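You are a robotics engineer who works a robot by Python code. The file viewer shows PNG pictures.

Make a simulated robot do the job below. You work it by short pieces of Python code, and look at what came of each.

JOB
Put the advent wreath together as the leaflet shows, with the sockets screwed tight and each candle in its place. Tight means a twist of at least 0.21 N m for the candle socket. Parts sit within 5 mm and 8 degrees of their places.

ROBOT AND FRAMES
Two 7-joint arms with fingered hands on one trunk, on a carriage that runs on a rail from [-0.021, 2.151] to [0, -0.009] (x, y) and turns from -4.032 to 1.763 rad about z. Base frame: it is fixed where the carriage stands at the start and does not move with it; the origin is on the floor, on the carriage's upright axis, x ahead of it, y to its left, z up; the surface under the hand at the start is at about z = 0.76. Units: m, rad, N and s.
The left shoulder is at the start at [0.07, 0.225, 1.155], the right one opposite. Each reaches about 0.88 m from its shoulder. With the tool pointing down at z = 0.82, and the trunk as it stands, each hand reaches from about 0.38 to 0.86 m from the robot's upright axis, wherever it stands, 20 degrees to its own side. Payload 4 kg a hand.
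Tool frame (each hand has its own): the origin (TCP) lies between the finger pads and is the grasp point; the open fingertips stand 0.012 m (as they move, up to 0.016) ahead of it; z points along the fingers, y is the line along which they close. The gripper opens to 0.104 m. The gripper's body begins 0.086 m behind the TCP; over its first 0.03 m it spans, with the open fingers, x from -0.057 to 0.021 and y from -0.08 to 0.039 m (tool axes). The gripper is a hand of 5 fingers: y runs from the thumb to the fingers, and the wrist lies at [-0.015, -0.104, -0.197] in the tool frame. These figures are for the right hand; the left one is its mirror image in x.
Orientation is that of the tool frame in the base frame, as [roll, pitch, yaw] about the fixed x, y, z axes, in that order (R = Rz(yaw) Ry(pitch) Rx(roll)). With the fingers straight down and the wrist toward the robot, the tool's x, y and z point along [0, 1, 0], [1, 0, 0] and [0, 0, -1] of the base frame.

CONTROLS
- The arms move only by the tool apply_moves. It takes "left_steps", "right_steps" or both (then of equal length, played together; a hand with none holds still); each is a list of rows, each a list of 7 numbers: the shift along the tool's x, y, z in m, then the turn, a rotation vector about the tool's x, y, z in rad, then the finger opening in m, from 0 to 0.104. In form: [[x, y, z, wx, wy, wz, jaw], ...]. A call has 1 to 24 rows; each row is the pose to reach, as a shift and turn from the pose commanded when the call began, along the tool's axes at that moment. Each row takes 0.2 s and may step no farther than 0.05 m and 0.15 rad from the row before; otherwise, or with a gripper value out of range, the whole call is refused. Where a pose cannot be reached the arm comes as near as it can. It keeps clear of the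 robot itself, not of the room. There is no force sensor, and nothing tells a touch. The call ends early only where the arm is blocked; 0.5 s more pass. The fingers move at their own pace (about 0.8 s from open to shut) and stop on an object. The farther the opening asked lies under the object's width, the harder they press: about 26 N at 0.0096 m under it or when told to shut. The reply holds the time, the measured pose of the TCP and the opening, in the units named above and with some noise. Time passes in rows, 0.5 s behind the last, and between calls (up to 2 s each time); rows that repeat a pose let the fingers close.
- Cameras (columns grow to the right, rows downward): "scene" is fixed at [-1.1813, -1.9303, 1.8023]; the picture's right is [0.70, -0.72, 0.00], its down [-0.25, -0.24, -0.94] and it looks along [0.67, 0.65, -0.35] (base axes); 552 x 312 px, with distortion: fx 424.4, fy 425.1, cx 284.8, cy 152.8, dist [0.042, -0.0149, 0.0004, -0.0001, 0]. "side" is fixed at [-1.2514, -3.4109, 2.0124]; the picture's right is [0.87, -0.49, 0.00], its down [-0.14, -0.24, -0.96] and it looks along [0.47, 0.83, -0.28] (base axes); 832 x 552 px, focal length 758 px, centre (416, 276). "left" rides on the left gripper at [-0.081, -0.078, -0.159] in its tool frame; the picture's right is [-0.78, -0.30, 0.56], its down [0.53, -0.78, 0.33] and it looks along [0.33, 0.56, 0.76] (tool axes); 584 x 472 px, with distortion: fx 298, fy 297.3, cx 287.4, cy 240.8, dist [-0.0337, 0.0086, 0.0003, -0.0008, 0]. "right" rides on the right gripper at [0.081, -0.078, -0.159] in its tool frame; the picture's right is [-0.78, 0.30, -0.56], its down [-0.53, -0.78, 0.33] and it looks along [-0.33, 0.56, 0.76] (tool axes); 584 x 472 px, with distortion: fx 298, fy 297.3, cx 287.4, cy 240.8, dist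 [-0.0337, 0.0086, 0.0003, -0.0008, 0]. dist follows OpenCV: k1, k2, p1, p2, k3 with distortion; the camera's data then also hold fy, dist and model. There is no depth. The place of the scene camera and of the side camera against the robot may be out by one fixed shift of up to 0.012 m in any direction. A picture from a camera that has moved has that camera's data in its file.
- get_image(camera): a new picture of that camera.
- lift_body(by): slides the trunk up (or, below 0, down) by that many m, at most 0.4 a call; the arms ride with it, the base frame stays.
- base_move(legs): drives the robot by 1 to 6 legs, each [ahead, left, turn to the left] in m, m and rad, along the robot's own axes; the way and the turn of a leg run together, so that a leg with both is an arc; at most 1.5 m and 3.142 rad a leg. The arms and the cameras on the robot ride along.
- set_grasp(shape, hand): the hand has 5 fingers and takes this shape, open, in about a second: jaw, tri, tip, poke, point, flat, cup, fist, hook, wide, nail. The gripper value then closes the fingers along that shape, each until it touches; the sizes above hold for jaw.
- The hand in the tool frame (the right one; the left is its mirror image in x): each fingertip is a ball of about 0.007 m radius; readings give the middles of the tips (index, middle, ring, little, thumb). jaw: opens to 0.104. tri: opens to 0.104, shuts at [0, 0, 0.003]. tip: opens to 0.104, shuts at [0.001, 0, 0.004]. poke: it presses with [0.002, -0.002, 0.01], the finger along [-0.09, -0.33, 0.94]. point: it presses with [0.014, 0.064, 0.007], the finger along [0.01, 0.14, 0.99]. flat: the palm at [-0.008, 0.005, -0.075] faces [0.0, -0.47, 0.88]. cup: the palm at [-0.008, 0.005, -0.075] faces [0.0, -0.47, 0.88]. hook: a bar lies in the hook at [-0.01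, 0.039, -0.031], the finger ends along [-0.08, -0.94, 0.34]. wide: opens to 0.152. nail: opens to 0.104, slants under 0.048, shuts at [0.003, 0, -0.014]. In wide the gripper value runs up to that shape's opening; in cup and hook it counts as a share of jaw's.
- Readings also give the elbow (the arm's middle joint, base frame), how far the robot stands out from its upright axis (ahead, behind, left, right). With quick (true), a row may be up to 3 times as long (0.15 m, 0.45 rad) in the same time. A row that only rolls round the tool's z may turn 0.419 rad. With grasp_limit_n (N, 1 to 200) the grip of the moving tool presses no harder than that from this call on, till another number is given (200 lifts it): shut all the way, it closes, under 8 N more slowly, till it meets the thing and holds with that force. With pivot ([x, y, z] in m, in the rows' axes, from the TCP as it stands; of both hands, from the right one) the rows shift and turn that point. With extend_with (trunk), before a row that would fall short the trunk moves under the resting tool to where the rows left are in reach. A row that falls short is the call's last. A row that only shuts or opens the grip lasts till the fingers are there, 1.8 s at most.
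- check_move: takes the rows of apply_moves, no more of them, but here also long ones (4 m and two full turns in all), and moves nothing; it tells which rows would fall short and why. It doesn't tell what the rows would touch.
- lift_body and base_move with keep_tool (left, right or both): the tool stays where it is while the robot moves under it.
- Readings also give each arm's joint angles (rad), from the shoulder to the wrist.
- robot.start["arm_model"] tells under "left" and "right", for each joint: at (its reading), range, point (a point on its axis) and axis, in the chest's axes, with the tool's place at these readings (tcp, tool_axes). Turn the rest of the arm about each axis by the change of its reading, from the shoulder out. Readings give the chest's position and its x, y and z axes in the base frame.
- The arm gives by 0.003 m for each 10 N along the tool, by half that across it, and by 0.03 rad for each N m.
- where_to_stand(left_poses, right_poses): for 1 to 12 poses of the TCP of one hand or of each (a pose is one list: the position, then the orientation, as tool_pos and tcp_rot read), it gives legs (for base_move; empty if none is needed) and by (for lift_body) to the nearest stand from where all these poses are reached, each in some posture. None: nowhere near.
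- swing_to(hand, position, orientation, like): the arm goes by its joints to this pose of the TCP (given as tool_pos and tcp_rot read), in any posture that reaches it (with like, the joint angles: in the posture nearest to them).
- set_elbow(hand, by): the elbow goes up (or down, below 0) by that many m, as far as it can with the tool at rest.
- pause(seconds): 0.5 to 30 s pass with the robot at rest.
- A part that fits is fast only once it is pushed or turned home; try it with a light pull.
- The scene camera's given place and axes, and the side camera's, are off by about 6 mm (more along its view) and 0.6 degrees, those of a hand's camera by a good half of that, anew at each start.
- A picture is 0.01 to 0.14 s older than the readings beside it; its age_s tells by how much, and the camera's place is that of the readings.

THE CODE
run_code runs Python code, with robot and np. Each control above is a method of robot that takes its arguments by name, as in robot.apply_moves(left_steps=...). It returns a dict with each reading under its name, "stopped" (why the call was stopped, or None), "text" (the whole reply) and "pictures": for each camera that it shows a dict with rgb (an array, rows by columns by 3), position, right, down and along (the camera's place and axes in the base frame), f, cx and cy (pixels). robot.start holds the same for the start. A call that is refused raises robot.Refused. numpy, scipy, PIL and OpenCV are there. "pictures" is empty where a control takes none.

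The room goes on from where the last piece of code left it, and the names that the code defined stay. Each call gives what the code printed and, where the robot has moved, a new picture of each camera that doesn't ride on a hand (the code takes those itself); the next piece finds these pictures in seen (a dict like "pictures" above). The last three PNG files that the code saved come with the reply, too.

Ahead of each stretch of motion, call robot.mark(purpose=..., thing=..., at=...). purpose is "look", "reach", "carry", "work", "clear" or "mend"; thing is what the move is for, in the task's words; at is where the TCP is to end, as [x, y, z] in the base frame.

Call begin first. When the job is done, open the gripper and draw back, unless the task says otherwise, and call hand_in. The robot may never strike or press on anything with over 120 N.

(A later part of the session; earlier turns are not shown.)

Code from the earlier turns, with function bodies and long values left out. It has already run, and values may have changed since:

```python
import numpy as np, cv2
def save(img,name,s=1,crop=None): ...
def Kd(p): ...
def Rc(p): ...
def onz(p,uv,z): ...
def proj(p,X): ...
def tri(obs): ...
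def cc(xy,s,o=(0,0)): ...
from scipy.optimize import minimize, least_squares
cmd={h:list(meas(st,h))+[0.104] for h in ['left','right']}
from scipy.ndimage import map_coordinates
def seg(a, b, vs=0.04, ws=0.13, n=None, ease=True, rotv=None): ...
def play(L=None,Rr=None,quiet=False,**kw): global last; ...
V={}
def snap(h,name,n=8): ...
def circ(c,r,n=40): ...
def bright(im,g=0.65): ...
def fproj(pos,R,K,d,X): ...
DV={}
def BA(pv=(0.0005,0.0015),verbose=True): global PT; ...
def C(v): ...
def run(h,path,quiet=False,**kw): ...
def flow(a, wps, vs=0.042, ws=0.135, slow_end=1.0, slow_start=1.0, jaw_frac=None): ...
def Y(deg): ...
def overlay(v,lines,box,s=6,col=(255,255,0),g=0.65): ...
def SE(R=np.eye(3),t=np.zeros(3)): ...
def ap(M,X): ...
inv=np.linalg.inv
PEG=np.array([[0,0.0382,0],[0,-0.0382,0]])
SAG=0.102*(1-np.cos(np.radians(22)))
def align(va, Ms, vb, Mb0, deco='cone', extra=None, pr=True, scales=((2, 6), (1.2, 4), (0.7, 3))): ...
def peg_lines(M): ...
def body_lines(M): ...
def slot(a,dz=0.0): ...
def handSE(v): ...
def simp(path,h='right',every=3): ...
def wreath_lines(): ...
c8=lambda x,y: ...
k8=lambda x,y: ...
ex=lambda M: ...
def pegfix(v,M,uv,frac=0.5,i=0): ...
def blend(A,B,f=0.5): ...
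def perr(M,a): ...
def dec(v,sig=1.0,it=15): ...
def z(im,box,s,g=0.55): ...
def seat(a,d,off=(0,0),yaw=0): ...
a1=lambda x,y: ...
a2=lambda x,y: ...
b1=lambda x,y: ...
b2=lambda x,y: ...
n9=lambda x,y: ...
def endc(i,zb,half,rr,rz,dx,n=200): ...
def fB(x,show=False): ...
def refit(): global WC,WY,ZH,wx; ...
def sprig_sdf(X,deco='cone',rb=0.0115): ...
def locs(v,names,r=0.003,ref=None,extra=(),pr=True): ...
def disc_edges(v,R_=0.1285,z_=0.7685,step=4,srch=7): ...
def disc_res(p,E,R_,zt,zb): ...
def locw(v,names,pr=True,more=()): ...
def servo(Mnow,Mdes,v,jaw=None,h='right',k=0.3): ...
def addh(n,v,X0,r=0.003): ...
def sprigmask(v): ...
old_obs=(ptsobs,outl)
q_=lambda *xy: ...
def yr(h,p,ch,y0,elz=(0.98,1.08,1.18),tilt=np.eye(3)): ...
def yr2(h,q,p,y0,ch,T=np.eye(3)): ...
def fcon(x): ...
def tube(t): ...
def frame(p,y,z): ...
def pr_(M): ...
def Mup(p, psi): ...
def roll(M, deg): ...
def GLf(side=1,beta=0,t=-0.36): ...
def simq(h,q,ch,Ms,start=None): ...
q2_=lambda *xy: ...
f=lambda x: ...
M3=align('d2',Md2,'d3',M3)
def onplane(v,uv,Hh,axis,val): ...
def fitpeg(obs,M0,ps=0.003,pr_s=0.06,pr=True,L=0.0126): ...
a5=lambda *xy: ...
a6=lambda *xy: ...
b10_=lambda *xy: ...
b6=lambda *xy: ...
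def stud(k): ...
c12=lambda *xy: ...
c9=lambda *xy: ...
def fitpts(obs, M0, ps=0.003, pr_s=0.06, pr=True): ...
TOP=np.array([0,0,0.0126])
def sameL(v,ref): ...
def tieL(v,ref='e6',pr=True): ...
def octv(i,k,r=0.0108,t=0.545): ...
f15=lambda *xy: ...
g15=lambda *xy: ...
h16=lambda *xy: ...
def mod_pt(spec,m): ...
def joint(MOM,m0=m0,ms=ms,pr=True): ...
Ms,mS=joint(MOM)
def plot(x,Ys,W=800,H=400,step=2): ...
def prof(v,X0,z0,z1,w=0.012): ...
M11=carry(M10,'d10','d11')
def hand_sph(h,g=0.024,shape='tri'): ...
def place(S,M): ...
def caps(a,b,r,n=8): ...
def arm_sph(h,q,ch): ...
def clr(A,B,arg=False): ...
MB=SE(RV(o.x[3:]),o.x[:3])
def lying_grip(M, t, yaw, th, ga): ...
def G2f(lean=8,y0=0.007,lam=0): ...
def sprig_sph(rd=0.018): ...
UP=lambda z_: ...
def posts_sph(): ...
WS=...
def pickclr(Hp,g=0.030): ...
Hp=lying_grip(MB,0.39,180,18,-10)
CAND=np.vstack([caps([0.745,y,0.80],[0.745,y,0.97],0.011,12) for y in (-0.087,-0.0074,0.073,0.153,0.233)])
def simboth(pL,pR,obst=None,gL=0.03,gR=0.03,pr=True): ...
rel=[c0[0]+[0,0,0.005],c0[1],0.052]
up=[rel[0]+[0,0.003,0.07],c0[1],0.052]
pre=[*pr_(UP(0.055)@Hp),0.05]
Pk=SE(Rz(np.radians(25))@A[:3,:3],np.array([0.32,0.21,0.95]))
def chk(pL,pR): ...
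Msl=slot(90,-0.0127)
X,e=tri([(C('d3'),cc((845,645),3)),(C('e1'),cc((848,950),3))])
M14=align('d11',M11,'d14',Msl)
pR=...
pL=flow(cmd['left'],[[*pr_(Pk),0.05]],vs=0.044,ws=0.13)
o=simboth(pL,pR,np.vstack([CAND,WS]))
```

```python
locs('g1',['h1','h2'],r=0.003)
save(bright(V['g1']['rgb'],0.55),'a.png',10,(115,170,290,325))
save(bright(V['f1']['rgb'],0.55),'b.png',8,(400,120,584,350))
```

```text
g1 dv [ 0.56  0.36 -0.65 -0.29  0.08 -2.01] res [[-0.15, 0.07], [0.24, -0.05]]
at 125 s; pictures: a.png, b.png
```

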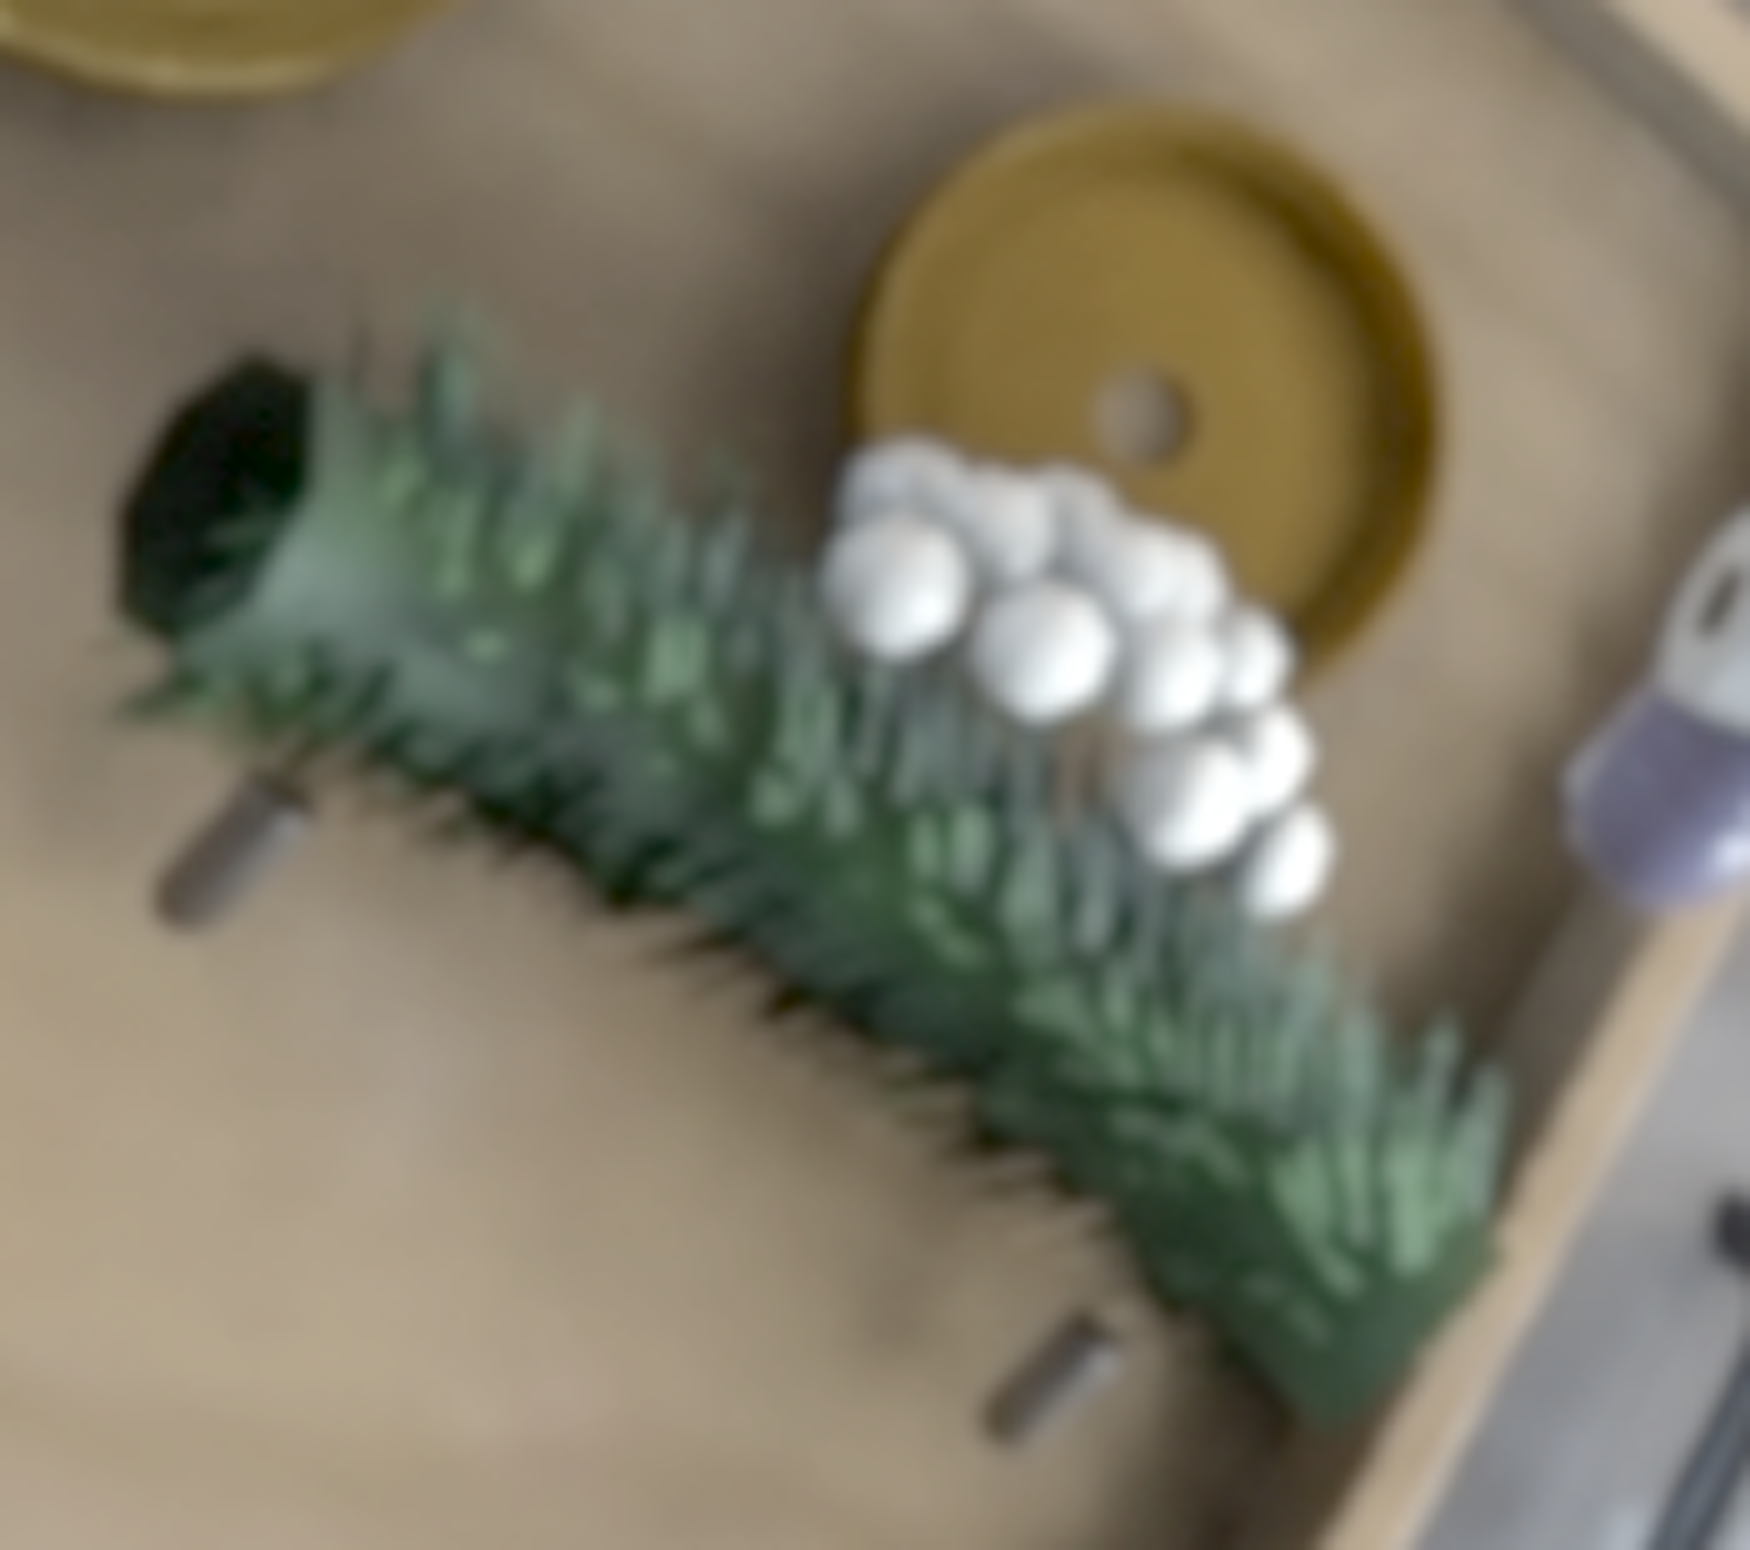

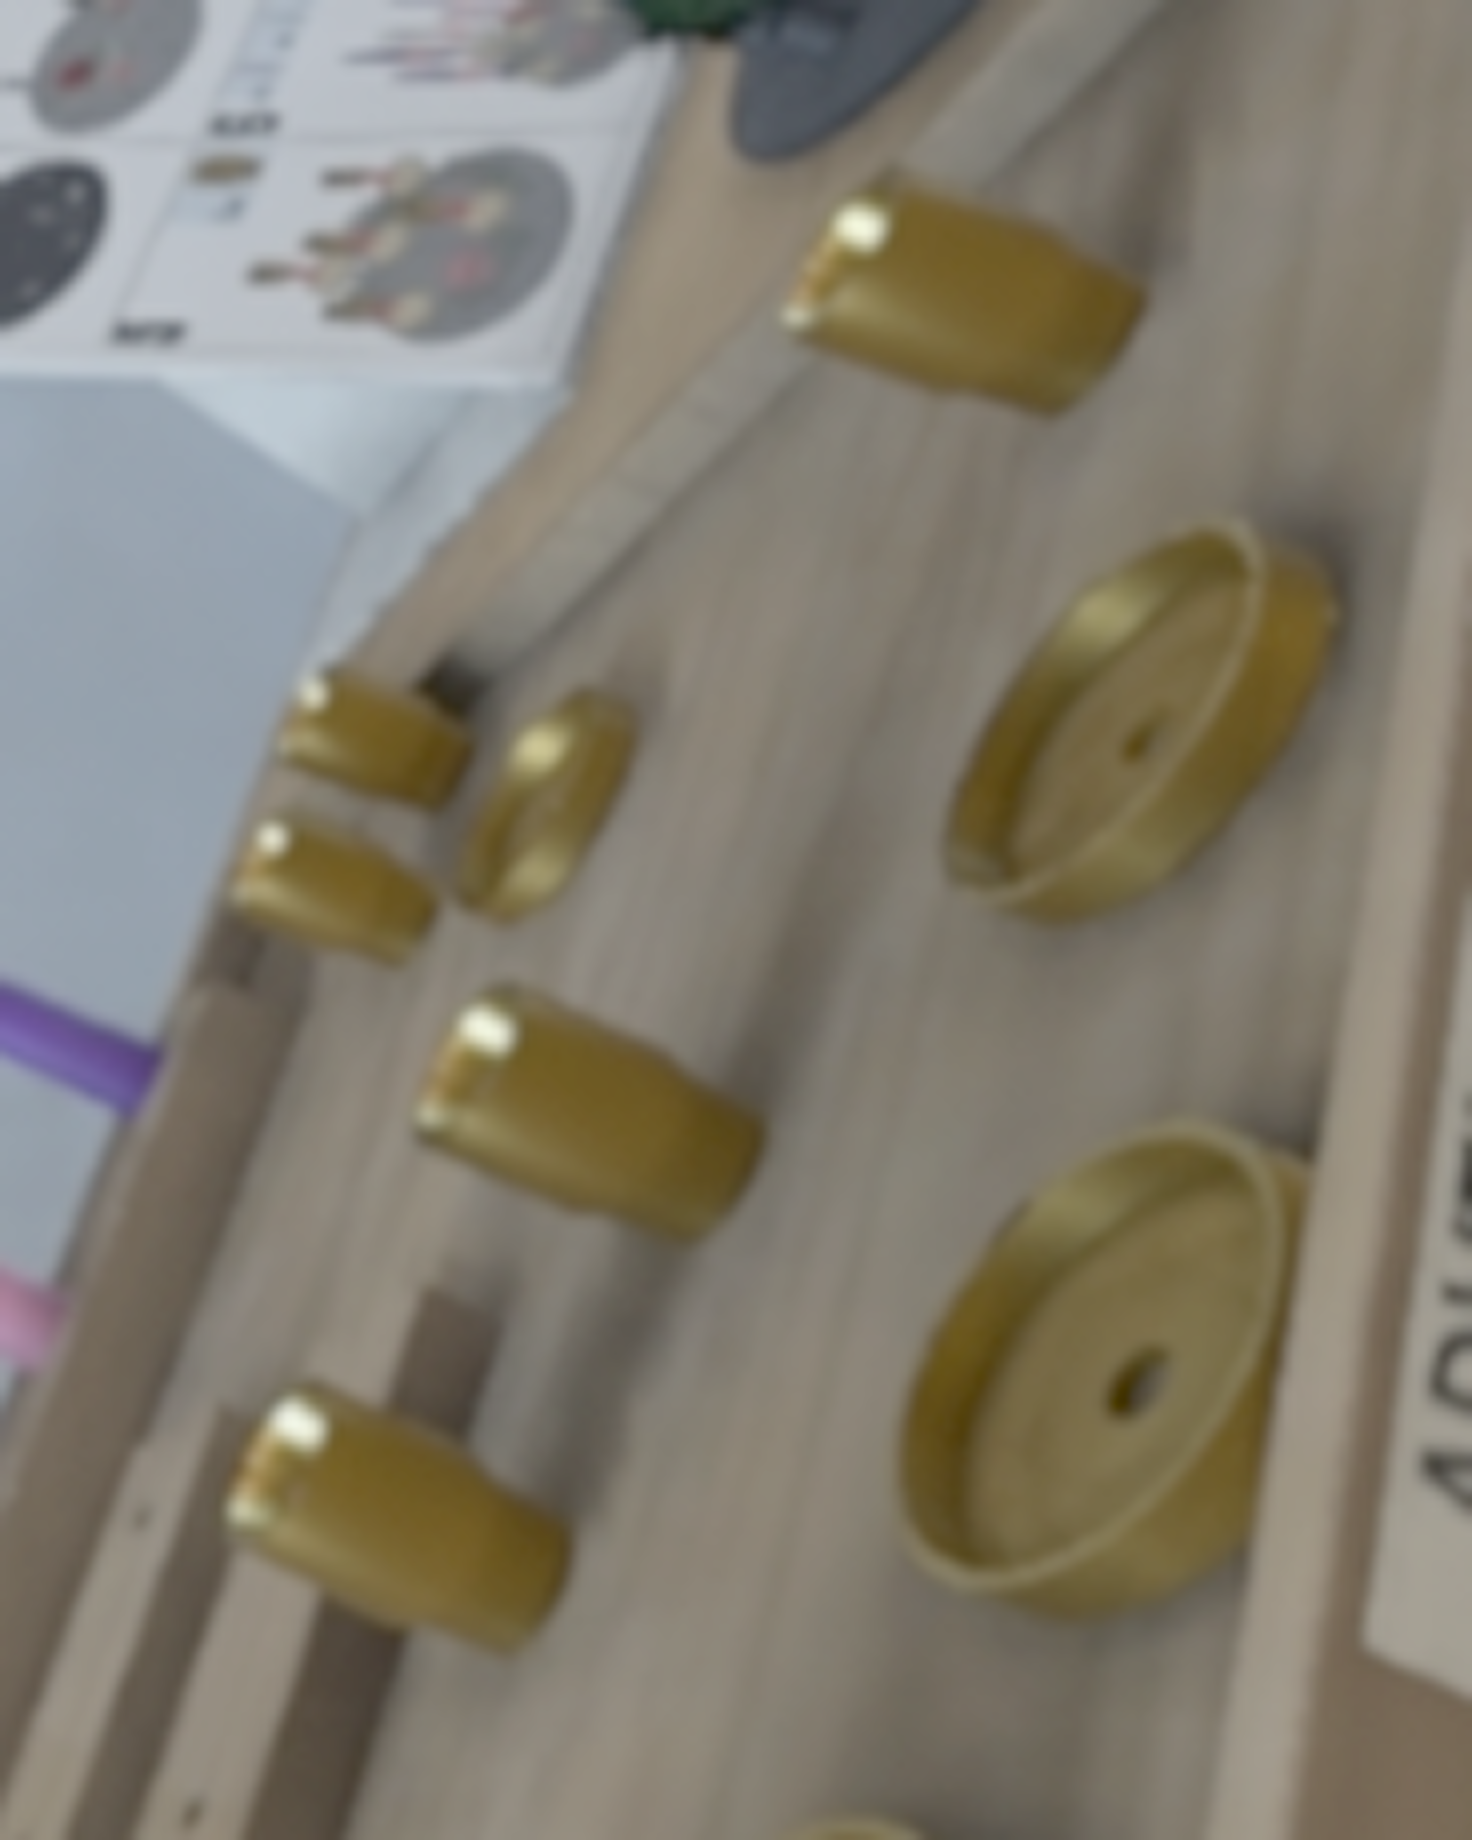

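```python
def yel(v):
    im=V[v]['rgb'].astype(np.float32)+4;return cv2.GaussianBlur(np.log((im[...,0]+im[...,1])/2/im[...,2]),(0,0),0.5)
def sil(p,rings,M=None):
    P_=np.vstack([circ([0,0,z_],r,73)[:-1] for z_,r in rings]);P_=ap(M,P_)
    u=fproj(p['position'],Rc(p),*Kd(p),P_).astype(np.float32);return u,cv2.convexHull(u,returnPoints=False)[:,0]
def sil_edges(v,rings,M,srch=3.5,thr=0.05,Yi=None,sign=1):
    p=C(v);u,idx=sil(p,rings,M);Hh=u[idx];cen=Hh.mean(0);Yi=yel(v) if Yi is None else Yi;out=[]
    Hc=np.vstack([Hh,Hh[:1]]);L=np.r_[0,np.cumsum(np.linalg.norm(np.diff(Hc,axis=0),axis=1))]
    for s in np.arange(0,L[-1],3.0):
        g=lambda s:np.array([np.interp(s%L[-1],L,Hc[:,k]) for k in (0,1)]);q=g(s);t=g(s+1.5)-g(s-1.5);n=np.array([t[1],-t[0]]);n/=np.linalg.norm(n);n*=np.sign(n@(q-cen))
        if not(6<q[0]<578 and 6<q[1]<466): continue
        ss=np.arange(-srch-1,srch+1.01,0.25);y=map_coordinates(Yi,(q+ss[:,None]*n).T[::-1],order=1);d=-sign*(y[8:]-y[:-8]);k=d.argmax()
        if 0<k<len(d)-1 and d[k]>thr:
            w=np.clip(d-0.6*d[k],0,None)*(np.abs(np.arange(len(d))-k)<6);out.append(q+n*(w@ss[4:-4])/w.sum())
    return np.array(out).reshape(-1,2)
def sil_res(v,rings,M,E):
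    u,idx=sil(C(v),rings,M);Hh=u[idx].astype(float);T_=np.roll(Hh,-1,0)-Hh;N=np.c_[T_[:,1],-T_[:,0]];N/=np.linalg.norm(N,axis=1)[:,None]+1e-12;N*=np.sign(((Hh-Hh.mean(0))*N).sum(1))[:,None]
    return ((E[:,None]-Hh[None])*N[None]).sum(2).max(1)
def sil(p,rings,M=None):
    P_=np.vstack([circ([0,0,z_],r,73)[:-1] for z_,r in rings]);P_=ap(M,P_)
    u=fproj(p['position'],Rc(p),*Kd(p),P_);return u,cv2.convexHull(u.astype(np.float32),returnPoints=False)[:,0]
def sil_draw(im,v,rings,M,box,s,E=None):
    u,idx=sil(C(v),rings,M);f=lambda u:np.round(((u-[box[0],box[1]]+.5)*s-.5)*16).astype(np.int32)
    cv2.polylines(im,[f(u[idx])],True,(0,255,255),1,cv2.LINE_AA,4)
    if E is not None:
        for e in f(E): cv2.circle(im,(int(e[0]),int(e[1])),24,(255,0,0),-1,cv2.LINE_AA,4)
    return im
# tie f1 to the stand holes and wreath
f8=lambda *xy:cc(xy,8,(400,120));f2=lambda *xy:cc(xy,2)
DV.pop('f1',None);print((proj(C('f1'),np.array([PT['h5'],PT['h3'],PT['h8'],PT['h7'],PT['w1'],PT['w2'],PT['w3'],stud('NL')]))+.5)*2)
holes={'P1':[('g1',cc((1142,417),10,(115,170))),('l1',cc((1671,934),3))],'P2':[('g1',cc((394,428),3)),('f1',f2(1013,767))],'P3':[('g1',cc((108,108),3)),('f1',f8(1137,1385))],'P4':[('f1',f8(1140,742))],'P5':[('d3',cc((610,973),3)),('d1',cc((731,399),3)),('e6',b6(1124,378))]}
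for k,ob in holes.items(): print(k,[np.round(onz(C(v),u,0.7705),4).tolist() for v,u in ob],tri([(C(v),u) for v,u in ob]) if len(ob)>1 else '')
```

```text
[[ 881.4483  596.5708]
 [ 849.3131  694.3008]
 [ 835.8487  620.2608]
 [ 804.9537  703.4161]
 [ 686.6476  442.0267]
 [ 656.9988  497.7791]
 [ 624.2439  558.9693]
 [1003.7253  126.4673]]
P1 [[0.3951, 0.2692, 0.7705], [0.3942, 0.269, 0.7705]] (array([0.3946, 0.2692, 0.7701]), [0.0005, 0.0005])
P2 [[0.3982, 0.1793, 0.7705], [0.3969, 0.1794, 0.7705]] (array([0.398 , 0.1792, 0.7698]), [0.0001, 0.0001])
P3 [[0.3794, 0.101, 0.7705], [0.3782, 0.1008, 0.7705]] (array([0.3791, 0.1005, 0.7699]), [0.0003, 0.0003])
P4 [[0.4003, -0.0011, 0.7705]] 
P5 [[0.5868, -0.0992, 0.7705], [0.5874, -0.0997, 0.7705], [0.5878, -0.0993, 0.7705]] (array([ 0.5873, -0.0993,  0.7703]), [0.0005, 0.0003, 0.0004])
at 125 s; pictures: none, as the robot has not moved
```

```python
PLT={'P1':[0.3946,0.2692],'P2':[0.398,0.1792],'P3':[0.3791,0.1005],'P4':[0.401,-0.0011],'P5':[0.5873,-0.0993]}
ZF=0.7685
def TM(x,y,z_): return SE(t=np.array([x,y,z_]))
def fit_round(items,ringf,g0,gs,pr=True,it=3):
    # items: name -> (xy0, views); shared shape g
    ks=list(items);x=np.r_[g0,np.concatenate([items[k][0] for k in ks])];ng=len(g0);YY={v:yel(v) for k in ks for v in items[k][1]}
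    for i in range(it):
        E={(k,v):sil_edges(v,ringf(x[:ng]),TM(*x[ng+2*j:ng+2*j+2],0),srch=5 if i==0 else 2.5,Yi=YY[v],thr=0.12) for j,k in enumerate(ks) for v in items[k][1]}
        def f(x,parts=False):
            r={(k,v):sil_res(v,ringf(x[:ng]),TM(*x[ng+2*j:ng+2*j+2],0),E[k,v])/0.5 for j,k in enumerate(ks) for v in items[k][1] if len(E[k,v])>5}
            return r if parts else np.r_[np.concatenate(list(r.values())),(x[:ng]-g0)/gs]
        x=least_squares(f,x,x_scale=1e-3,loss='cauchy',f_scale=1.0,diff_step=None,max_nfev=15).x
    if pr:
        print('shape',np.round(x[:ng],4));r=f(x,True)
        for j,k in enumerate(ks): print(k,np.round(x[ng+2*j:ng+2*j+2],4),[(v,len(r[k,v]),round(float(np.median(r[k,v]))*.5,2),round(float(np.median(np.abs(r[k,v])))*.5,2)) for v in items[k][1] if (k,v) in r])
    return x[:ng],{k:x[ng+2*j:ng+2*j+2] for j,k in enumerate(ks)}
pring=lambda g:[(g[0],g[2]),(g[1],g[3])]
gP,PLT=fit_round({'P1':(PLT['P1'],['g1']),'P2':(PLT['P2'],['g1','f1']),'P3':(PLT['P3'],['g1','f1']),'P4':(PLT['P4'],['f1']),'P5':(PLT['P5'],['d1','d3','d8','e6','d10','d9','d6'])},pring,np.array([0.7685,0.779,0.0275,0.0275]),np.array([.002,.003,.003,.003]))
sring=lambda g:[(g[0],g[3]),(g[1],g[4]),(g[2],g[5])]
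SOC={'A':[0.503,0.099],'B':[0.4825,0.033],'C':onz(C('d10'),cc((556,122),3),0.81)[:2],'D':[0.656,-0.108],'E':[0.668,-0.164]};print(SOC['C'])
gS,SOC=fit_round({'A':(SOC['A'],['f1','l1']),'B':(SOC['B'],['f1','d3','l1']),'C':(SOC['C'],['f1','d10','d9','e6','e4','d1']),'D':(SOC['D'],['e6','e1','d1','d10','d9','d14']),'E':(SOC['E'],['e6','e1','d14','d6'])},sring,np.array([0.7685,0.785,0.81,0.011,0.0135,0.0135]),np.array([.002,.003,.003,.003,.003,.003]))
box=(400,120,584,420);im=overlay('f1',[],box,6)
for k in PLT: sil_draw(im,'f1',pring(gP),TM(*PLT[k],0),box,6)
for k in SOC: sil_draw(im,'f1',sring(gS),TM(*SOC[k],0),box,6)
save(im,'a.png')
box=(400,60,584,310);im=overlay('e6',[],box,7)
for k in PLT: sil_draw(im,'e6',pring(gP),TM(*PLT[k],0),box,7) if k=='P5' else 0
for k in 'CDE': sil_draw(im,'e6',sring(gS),TM(*SOC[k],0),box,7)
save(im,'b.png')
```

```text
shape [0.7691 0.777  0.0266 0.0246]
P1 [0.3942 0.2695] [('g1', 40, 0.17, 0.25)]
P2 [0.3981 0.1791] [('g1', 73, 0.3, 0.45), ('f1', 63, 0.22, 0.36)]
P3 [0.3791 0.1008] [('g1', 46, 0.09, 0.16), ('f1', 45, 0.01, 0.57)]
P4 [ 0.3996 -0.0018] [('f1', 45, 0.24, 0.4)]
P5 [ 0.5881 -0.0999] [('d1', 55, -0.64, 0.64), ('d3', 50, -0.14, 0.56), ('d8', 49, -0.21, 0.25), ('e6', 46, -0.16, 0.31), ('d10', 38, -0.58, 0.58), ('d9', 39, -0.46, 0.46), ('d6', 39, -0.14, 0.54)]
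[ 0.4377 -0.1092]
shape [0.7675 0.7974 0.8053 0.0109 0.0137 0.0125]
A [0.5048 0.0988] [('f1', 34, -0.09, 0.25), ('l1', 38, 0.12, 0.29)]
B [0.4833 0.0323] [('f1', 35, -0.1, 0.42), ('d3', 42, 0.11, 0.59), ('l1', 43, 0.01, 0.39)]
C [ 0.4375 -0.1065] [('f1', 33, -0.55, 0.77), ('d10', 40, -0.47, 0.65), ('d9', 45, -0.19, 0.61), ('e6', 56, 0.33, 0.43), ('e4', 58, 0.5, 0.83), ('d1', 44, 0.78, 0.82)]
D [ 0.6582 -0.1076] [('e6', 33, -0.48, 0.61), ('e1', 37, -0.04, 0.28), ('d1', 37, -0.2, 0.42), ('d10', 27, -0.7, 0.71), ('d9', 30, -0.78, 0.78), ('d14', 29, -0.56, 0.61)]
E [ 0.6718 -0.1636] [('e6', 29, -0.37, 0.45), ('e1', 34, -0.2, 0.32), ('d14', 25, -0.36, 0.38), ('d6', 27, -0.28, 0.74)]
at 125 s; pictures: a.png, b.png
```

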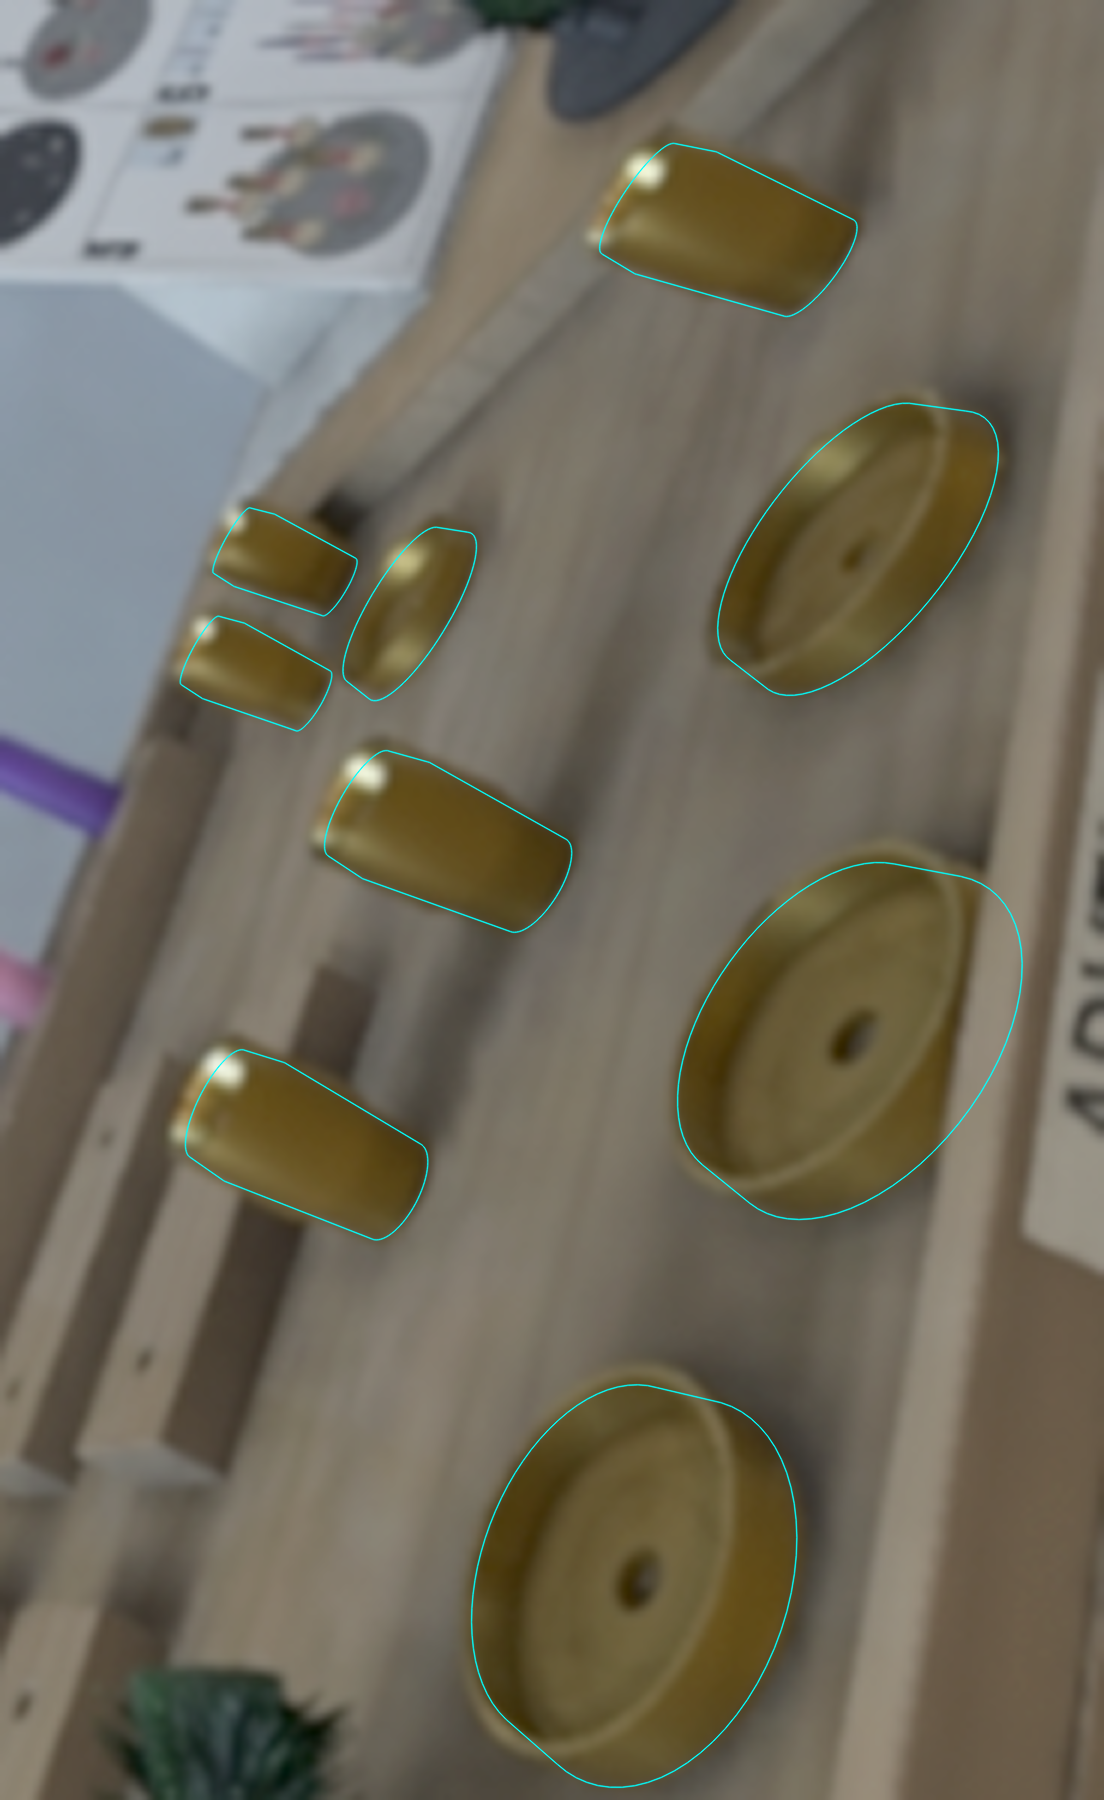

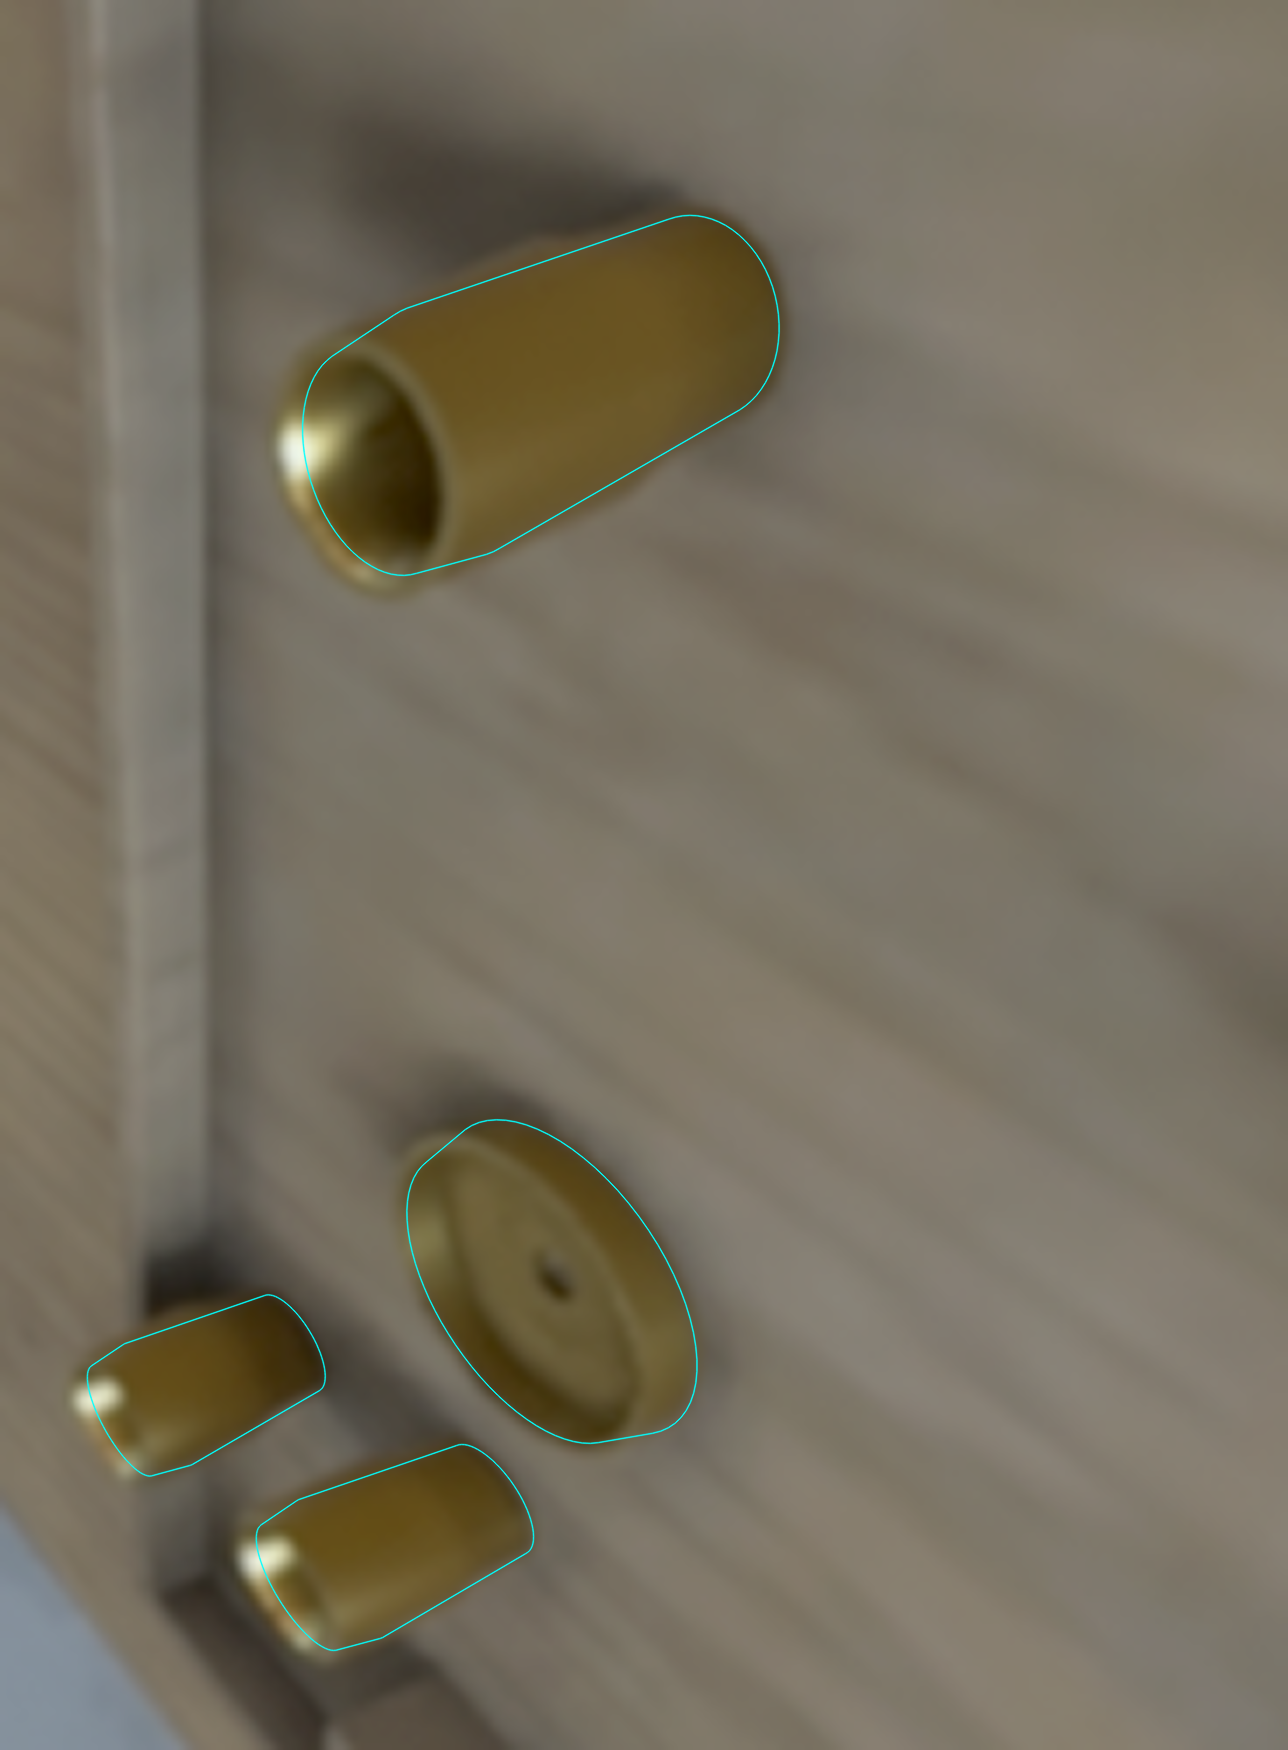

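```python
k10=lambda *xy:cc(xy,10,(115,170))
ENDC=[mod_pt(('e',0),mS),mod_pt(('e',1),mS)]
OBb=[('g1',k10(178,910),PEG[1],.5),('g1',k10(285,795),PEG[1]+TOP,.5),('g1',k10(1003,1428),PEG[0],.5),('g1',k10(1100,1335),PEG[0]+TOP,.5),('g1',k10(215,497),ENDC[1],.7),('g1',k10(1418,1337),ENDC[0],.8)]+[(v,uv,PEG[i]+TOP*tp_,0.8) for v,uv,i,tp_ in old_obs[0]]
MB=fitpts(OBb,MB);print(np.round(MB,4))
BER={'b1':k10(897,587),'b2':k10(1043,652),'b3':k10(1185,805),'b4':k10(1288,860)}
sp=place(sprig_sph(),MB);Hp=lying_grip(MB,0.39,180,18,-10);print(pickclr(Hp),Hp[:3,3])
tg=[*pr_(Hp),0.048];path=seg(cmd['right'],tg,n=4);o=simp(path)
run('right',path)
snap('right','g2',8);locs('g2',['h1','h2'],r=0.003)
Mg2=align('g1',MB,'g2',MB,deco='berry');print(np.round(ap(inv(Mg2)@handSE('g2'),V['g2']['tips'][[0,1,4]])*1000,1).tolist())
save(overlay('g2',peg_lines(Mg2)+body_lines(Mg2),(80,130,380,420),6),'a.png')
```

```text
fit d [-0.7  0.6 -0.9] [-1.5  1.8  1.8] res [-1.3  0.8 -0.3 -1.3 -0.7  0.9  0.2 -1.7 -0.5 -0.1  0.4  0.3  0.  -0.  -0.7  0.8  0.1  0.1 -0.7  0.5 -0.2 -0.5 -1.1  0.2 -1.1  0.8] peg sd [0.67 0.19 0.37 0.74 0.19 0.38]
[[ 0.4426  0.0567 -0.8949  0.4729]
 [-0.0447  0.9982  0.0412  0.2652]
 [ 0.8956  0.0218  0.4443  0.7768]
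 [ 0.      0.      0.      1.    ]]
[0.0035 0.0028 0.0112 0.0024 0.0021 0.0221] [0.4486 0.3047 0.7949]
0 [ 1.11 -0.2  -1.34  0.86  1.38 -1.44 -1.88] [ 0.39 -0.02  1.09] 0.0000 m 0.20
3 [ 1.06 -0.25 -1.37  0.72  1.36 -1.36 -1.97] [ 0.38 -0.01  1.08] 0.0000 m 0.15
right pos [0.4477 0.3054 0.7956] err mm [-0.9  0.7  0.7] rot err [-0.002 -0.003  0.001] gap 0.0493 q [1.084, -0.248, -1.442, 0.712, 1.443, -1.332, -1.969]
g2 dv [ 1.04 -0.53 -0.83 -0.89  1.39 -0.03] res [[-0.12, -0.17], [0.24, 0.18]]
align g1 g2 n 6283 ncc 0.76 d mm [ 1.59 -2.74 -0.64] deg [-0.87  1.35 -0.44] peg sd mm [0.16 0.25 0.3  0.18 0.27 0.7 ]
[[-22.6, 30.4, 51.9], [-20.3, 47.1, 54.0], [24.6, 40.3, 9.3]]
at 127 s; pictures: scene, side, a.png
```

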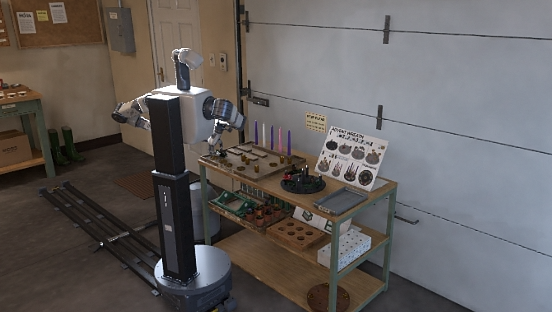

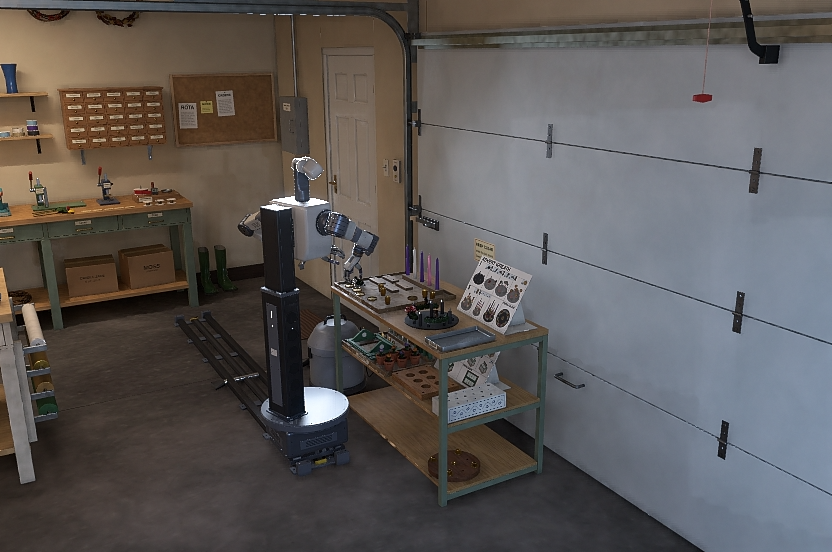

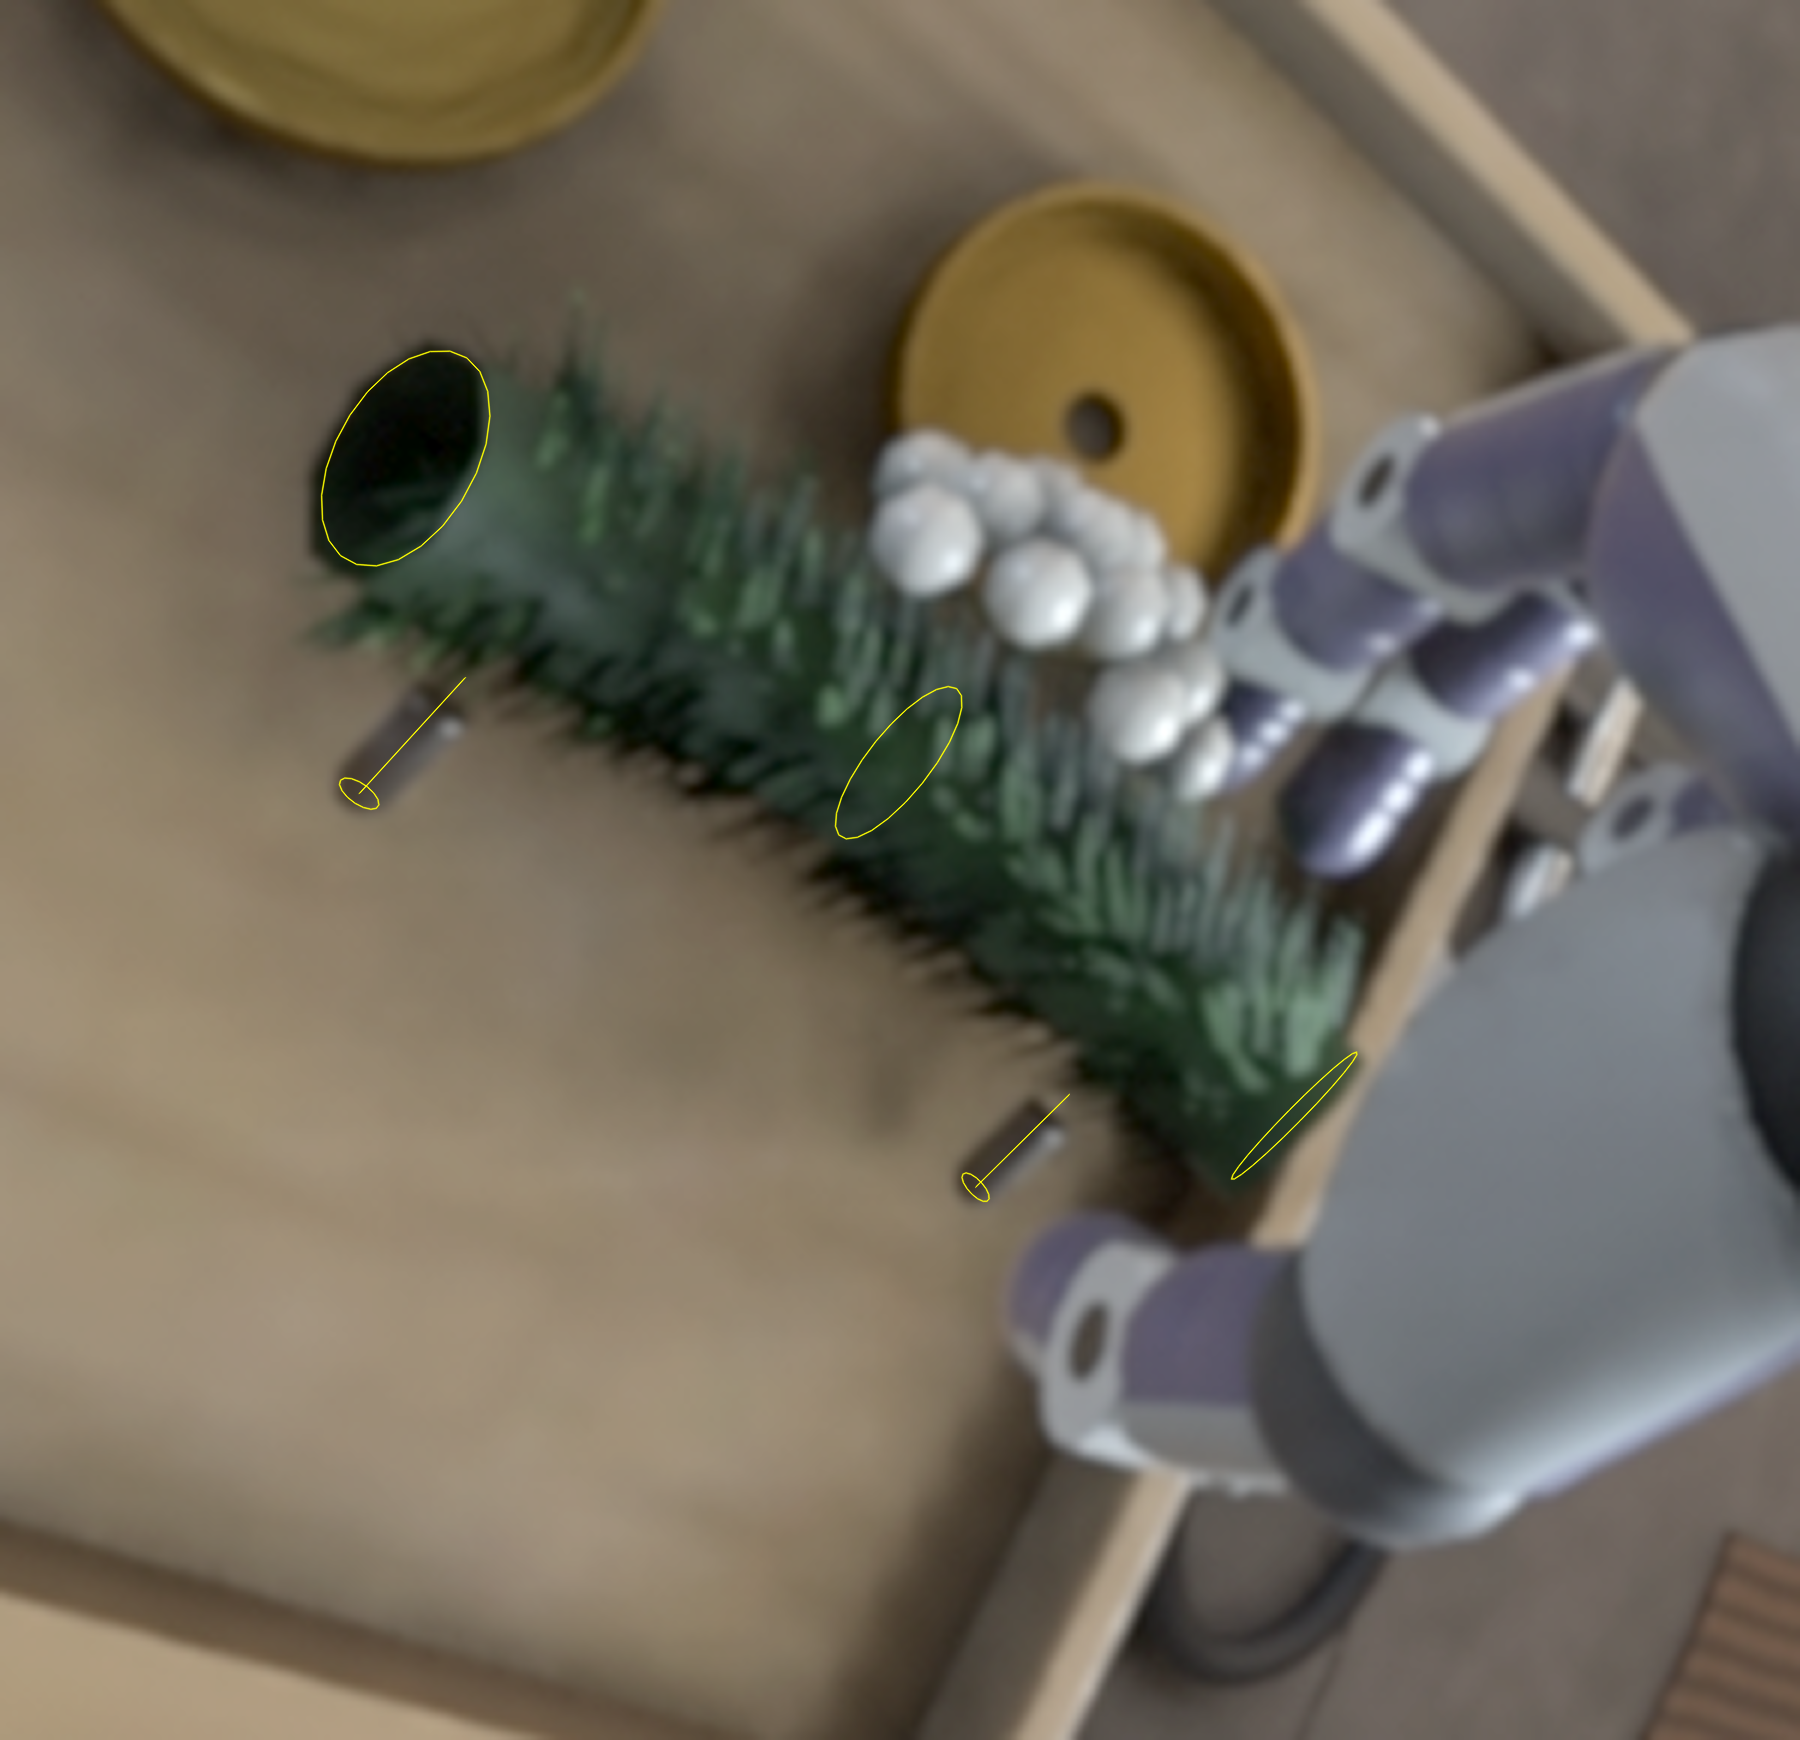

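```python
c0=cmd['right'];run('right',[[c0[0],c0[1],0.0]],grasp_limit_n=14)
snap('right','g3',8);locs('g3',['h1','h2'],r=0.003);print(V['g3']['tips'])
Mg3=align('g2',Mg2,'g3',Mg2,deco='berry');print(np.round(ap(inv(Mg3)@handSE('g3'),V['g3']['tips'][[0,1,4]])*1000,1).tolist())
save(overlay('g3',peg_lines(Mg3)+body_lines(Mg3),(80,130,380,420),5),'a.png')
```

```text
right pos [0.4477 0.3054 0.7955] err mm [-0.9  0.7  0.6] rot err [-0.002 -0.003  0.001] gap 0.0382 q [1.084, -0.248, -1.442, 0.712, 1.442, -1.332, -1.969]
g3 dv [ 1.17 -0.78 -1.43 -0.35  1.01 -0.54] res [[-0.19, -0.14], [0.35, 0.12]]
[[ 0.009   0.0264  0.0034]
 [-0.0091  0.021   0.0045]
 [-0.0259 -0.0075 -0.0555]
 [-0.0358 -0.0081 -0.0621]
 [ 0.     -0.0309  0.0032]]
align g2 g3 n 10374 ncc 0.83 d mm [ 2.9   0.26 -3.96] deg [ 5.4  -0.58  2.8 ] peg sd mm [0.09 0.16 0.19 0.1  0.16 0.42]
[[-19.5, 31.9, 50.2], [-13.8, 49.6, 46.3], [22.5, 36.4, 10.4]]
at 128 s; pictures: scene, side, a.png
```

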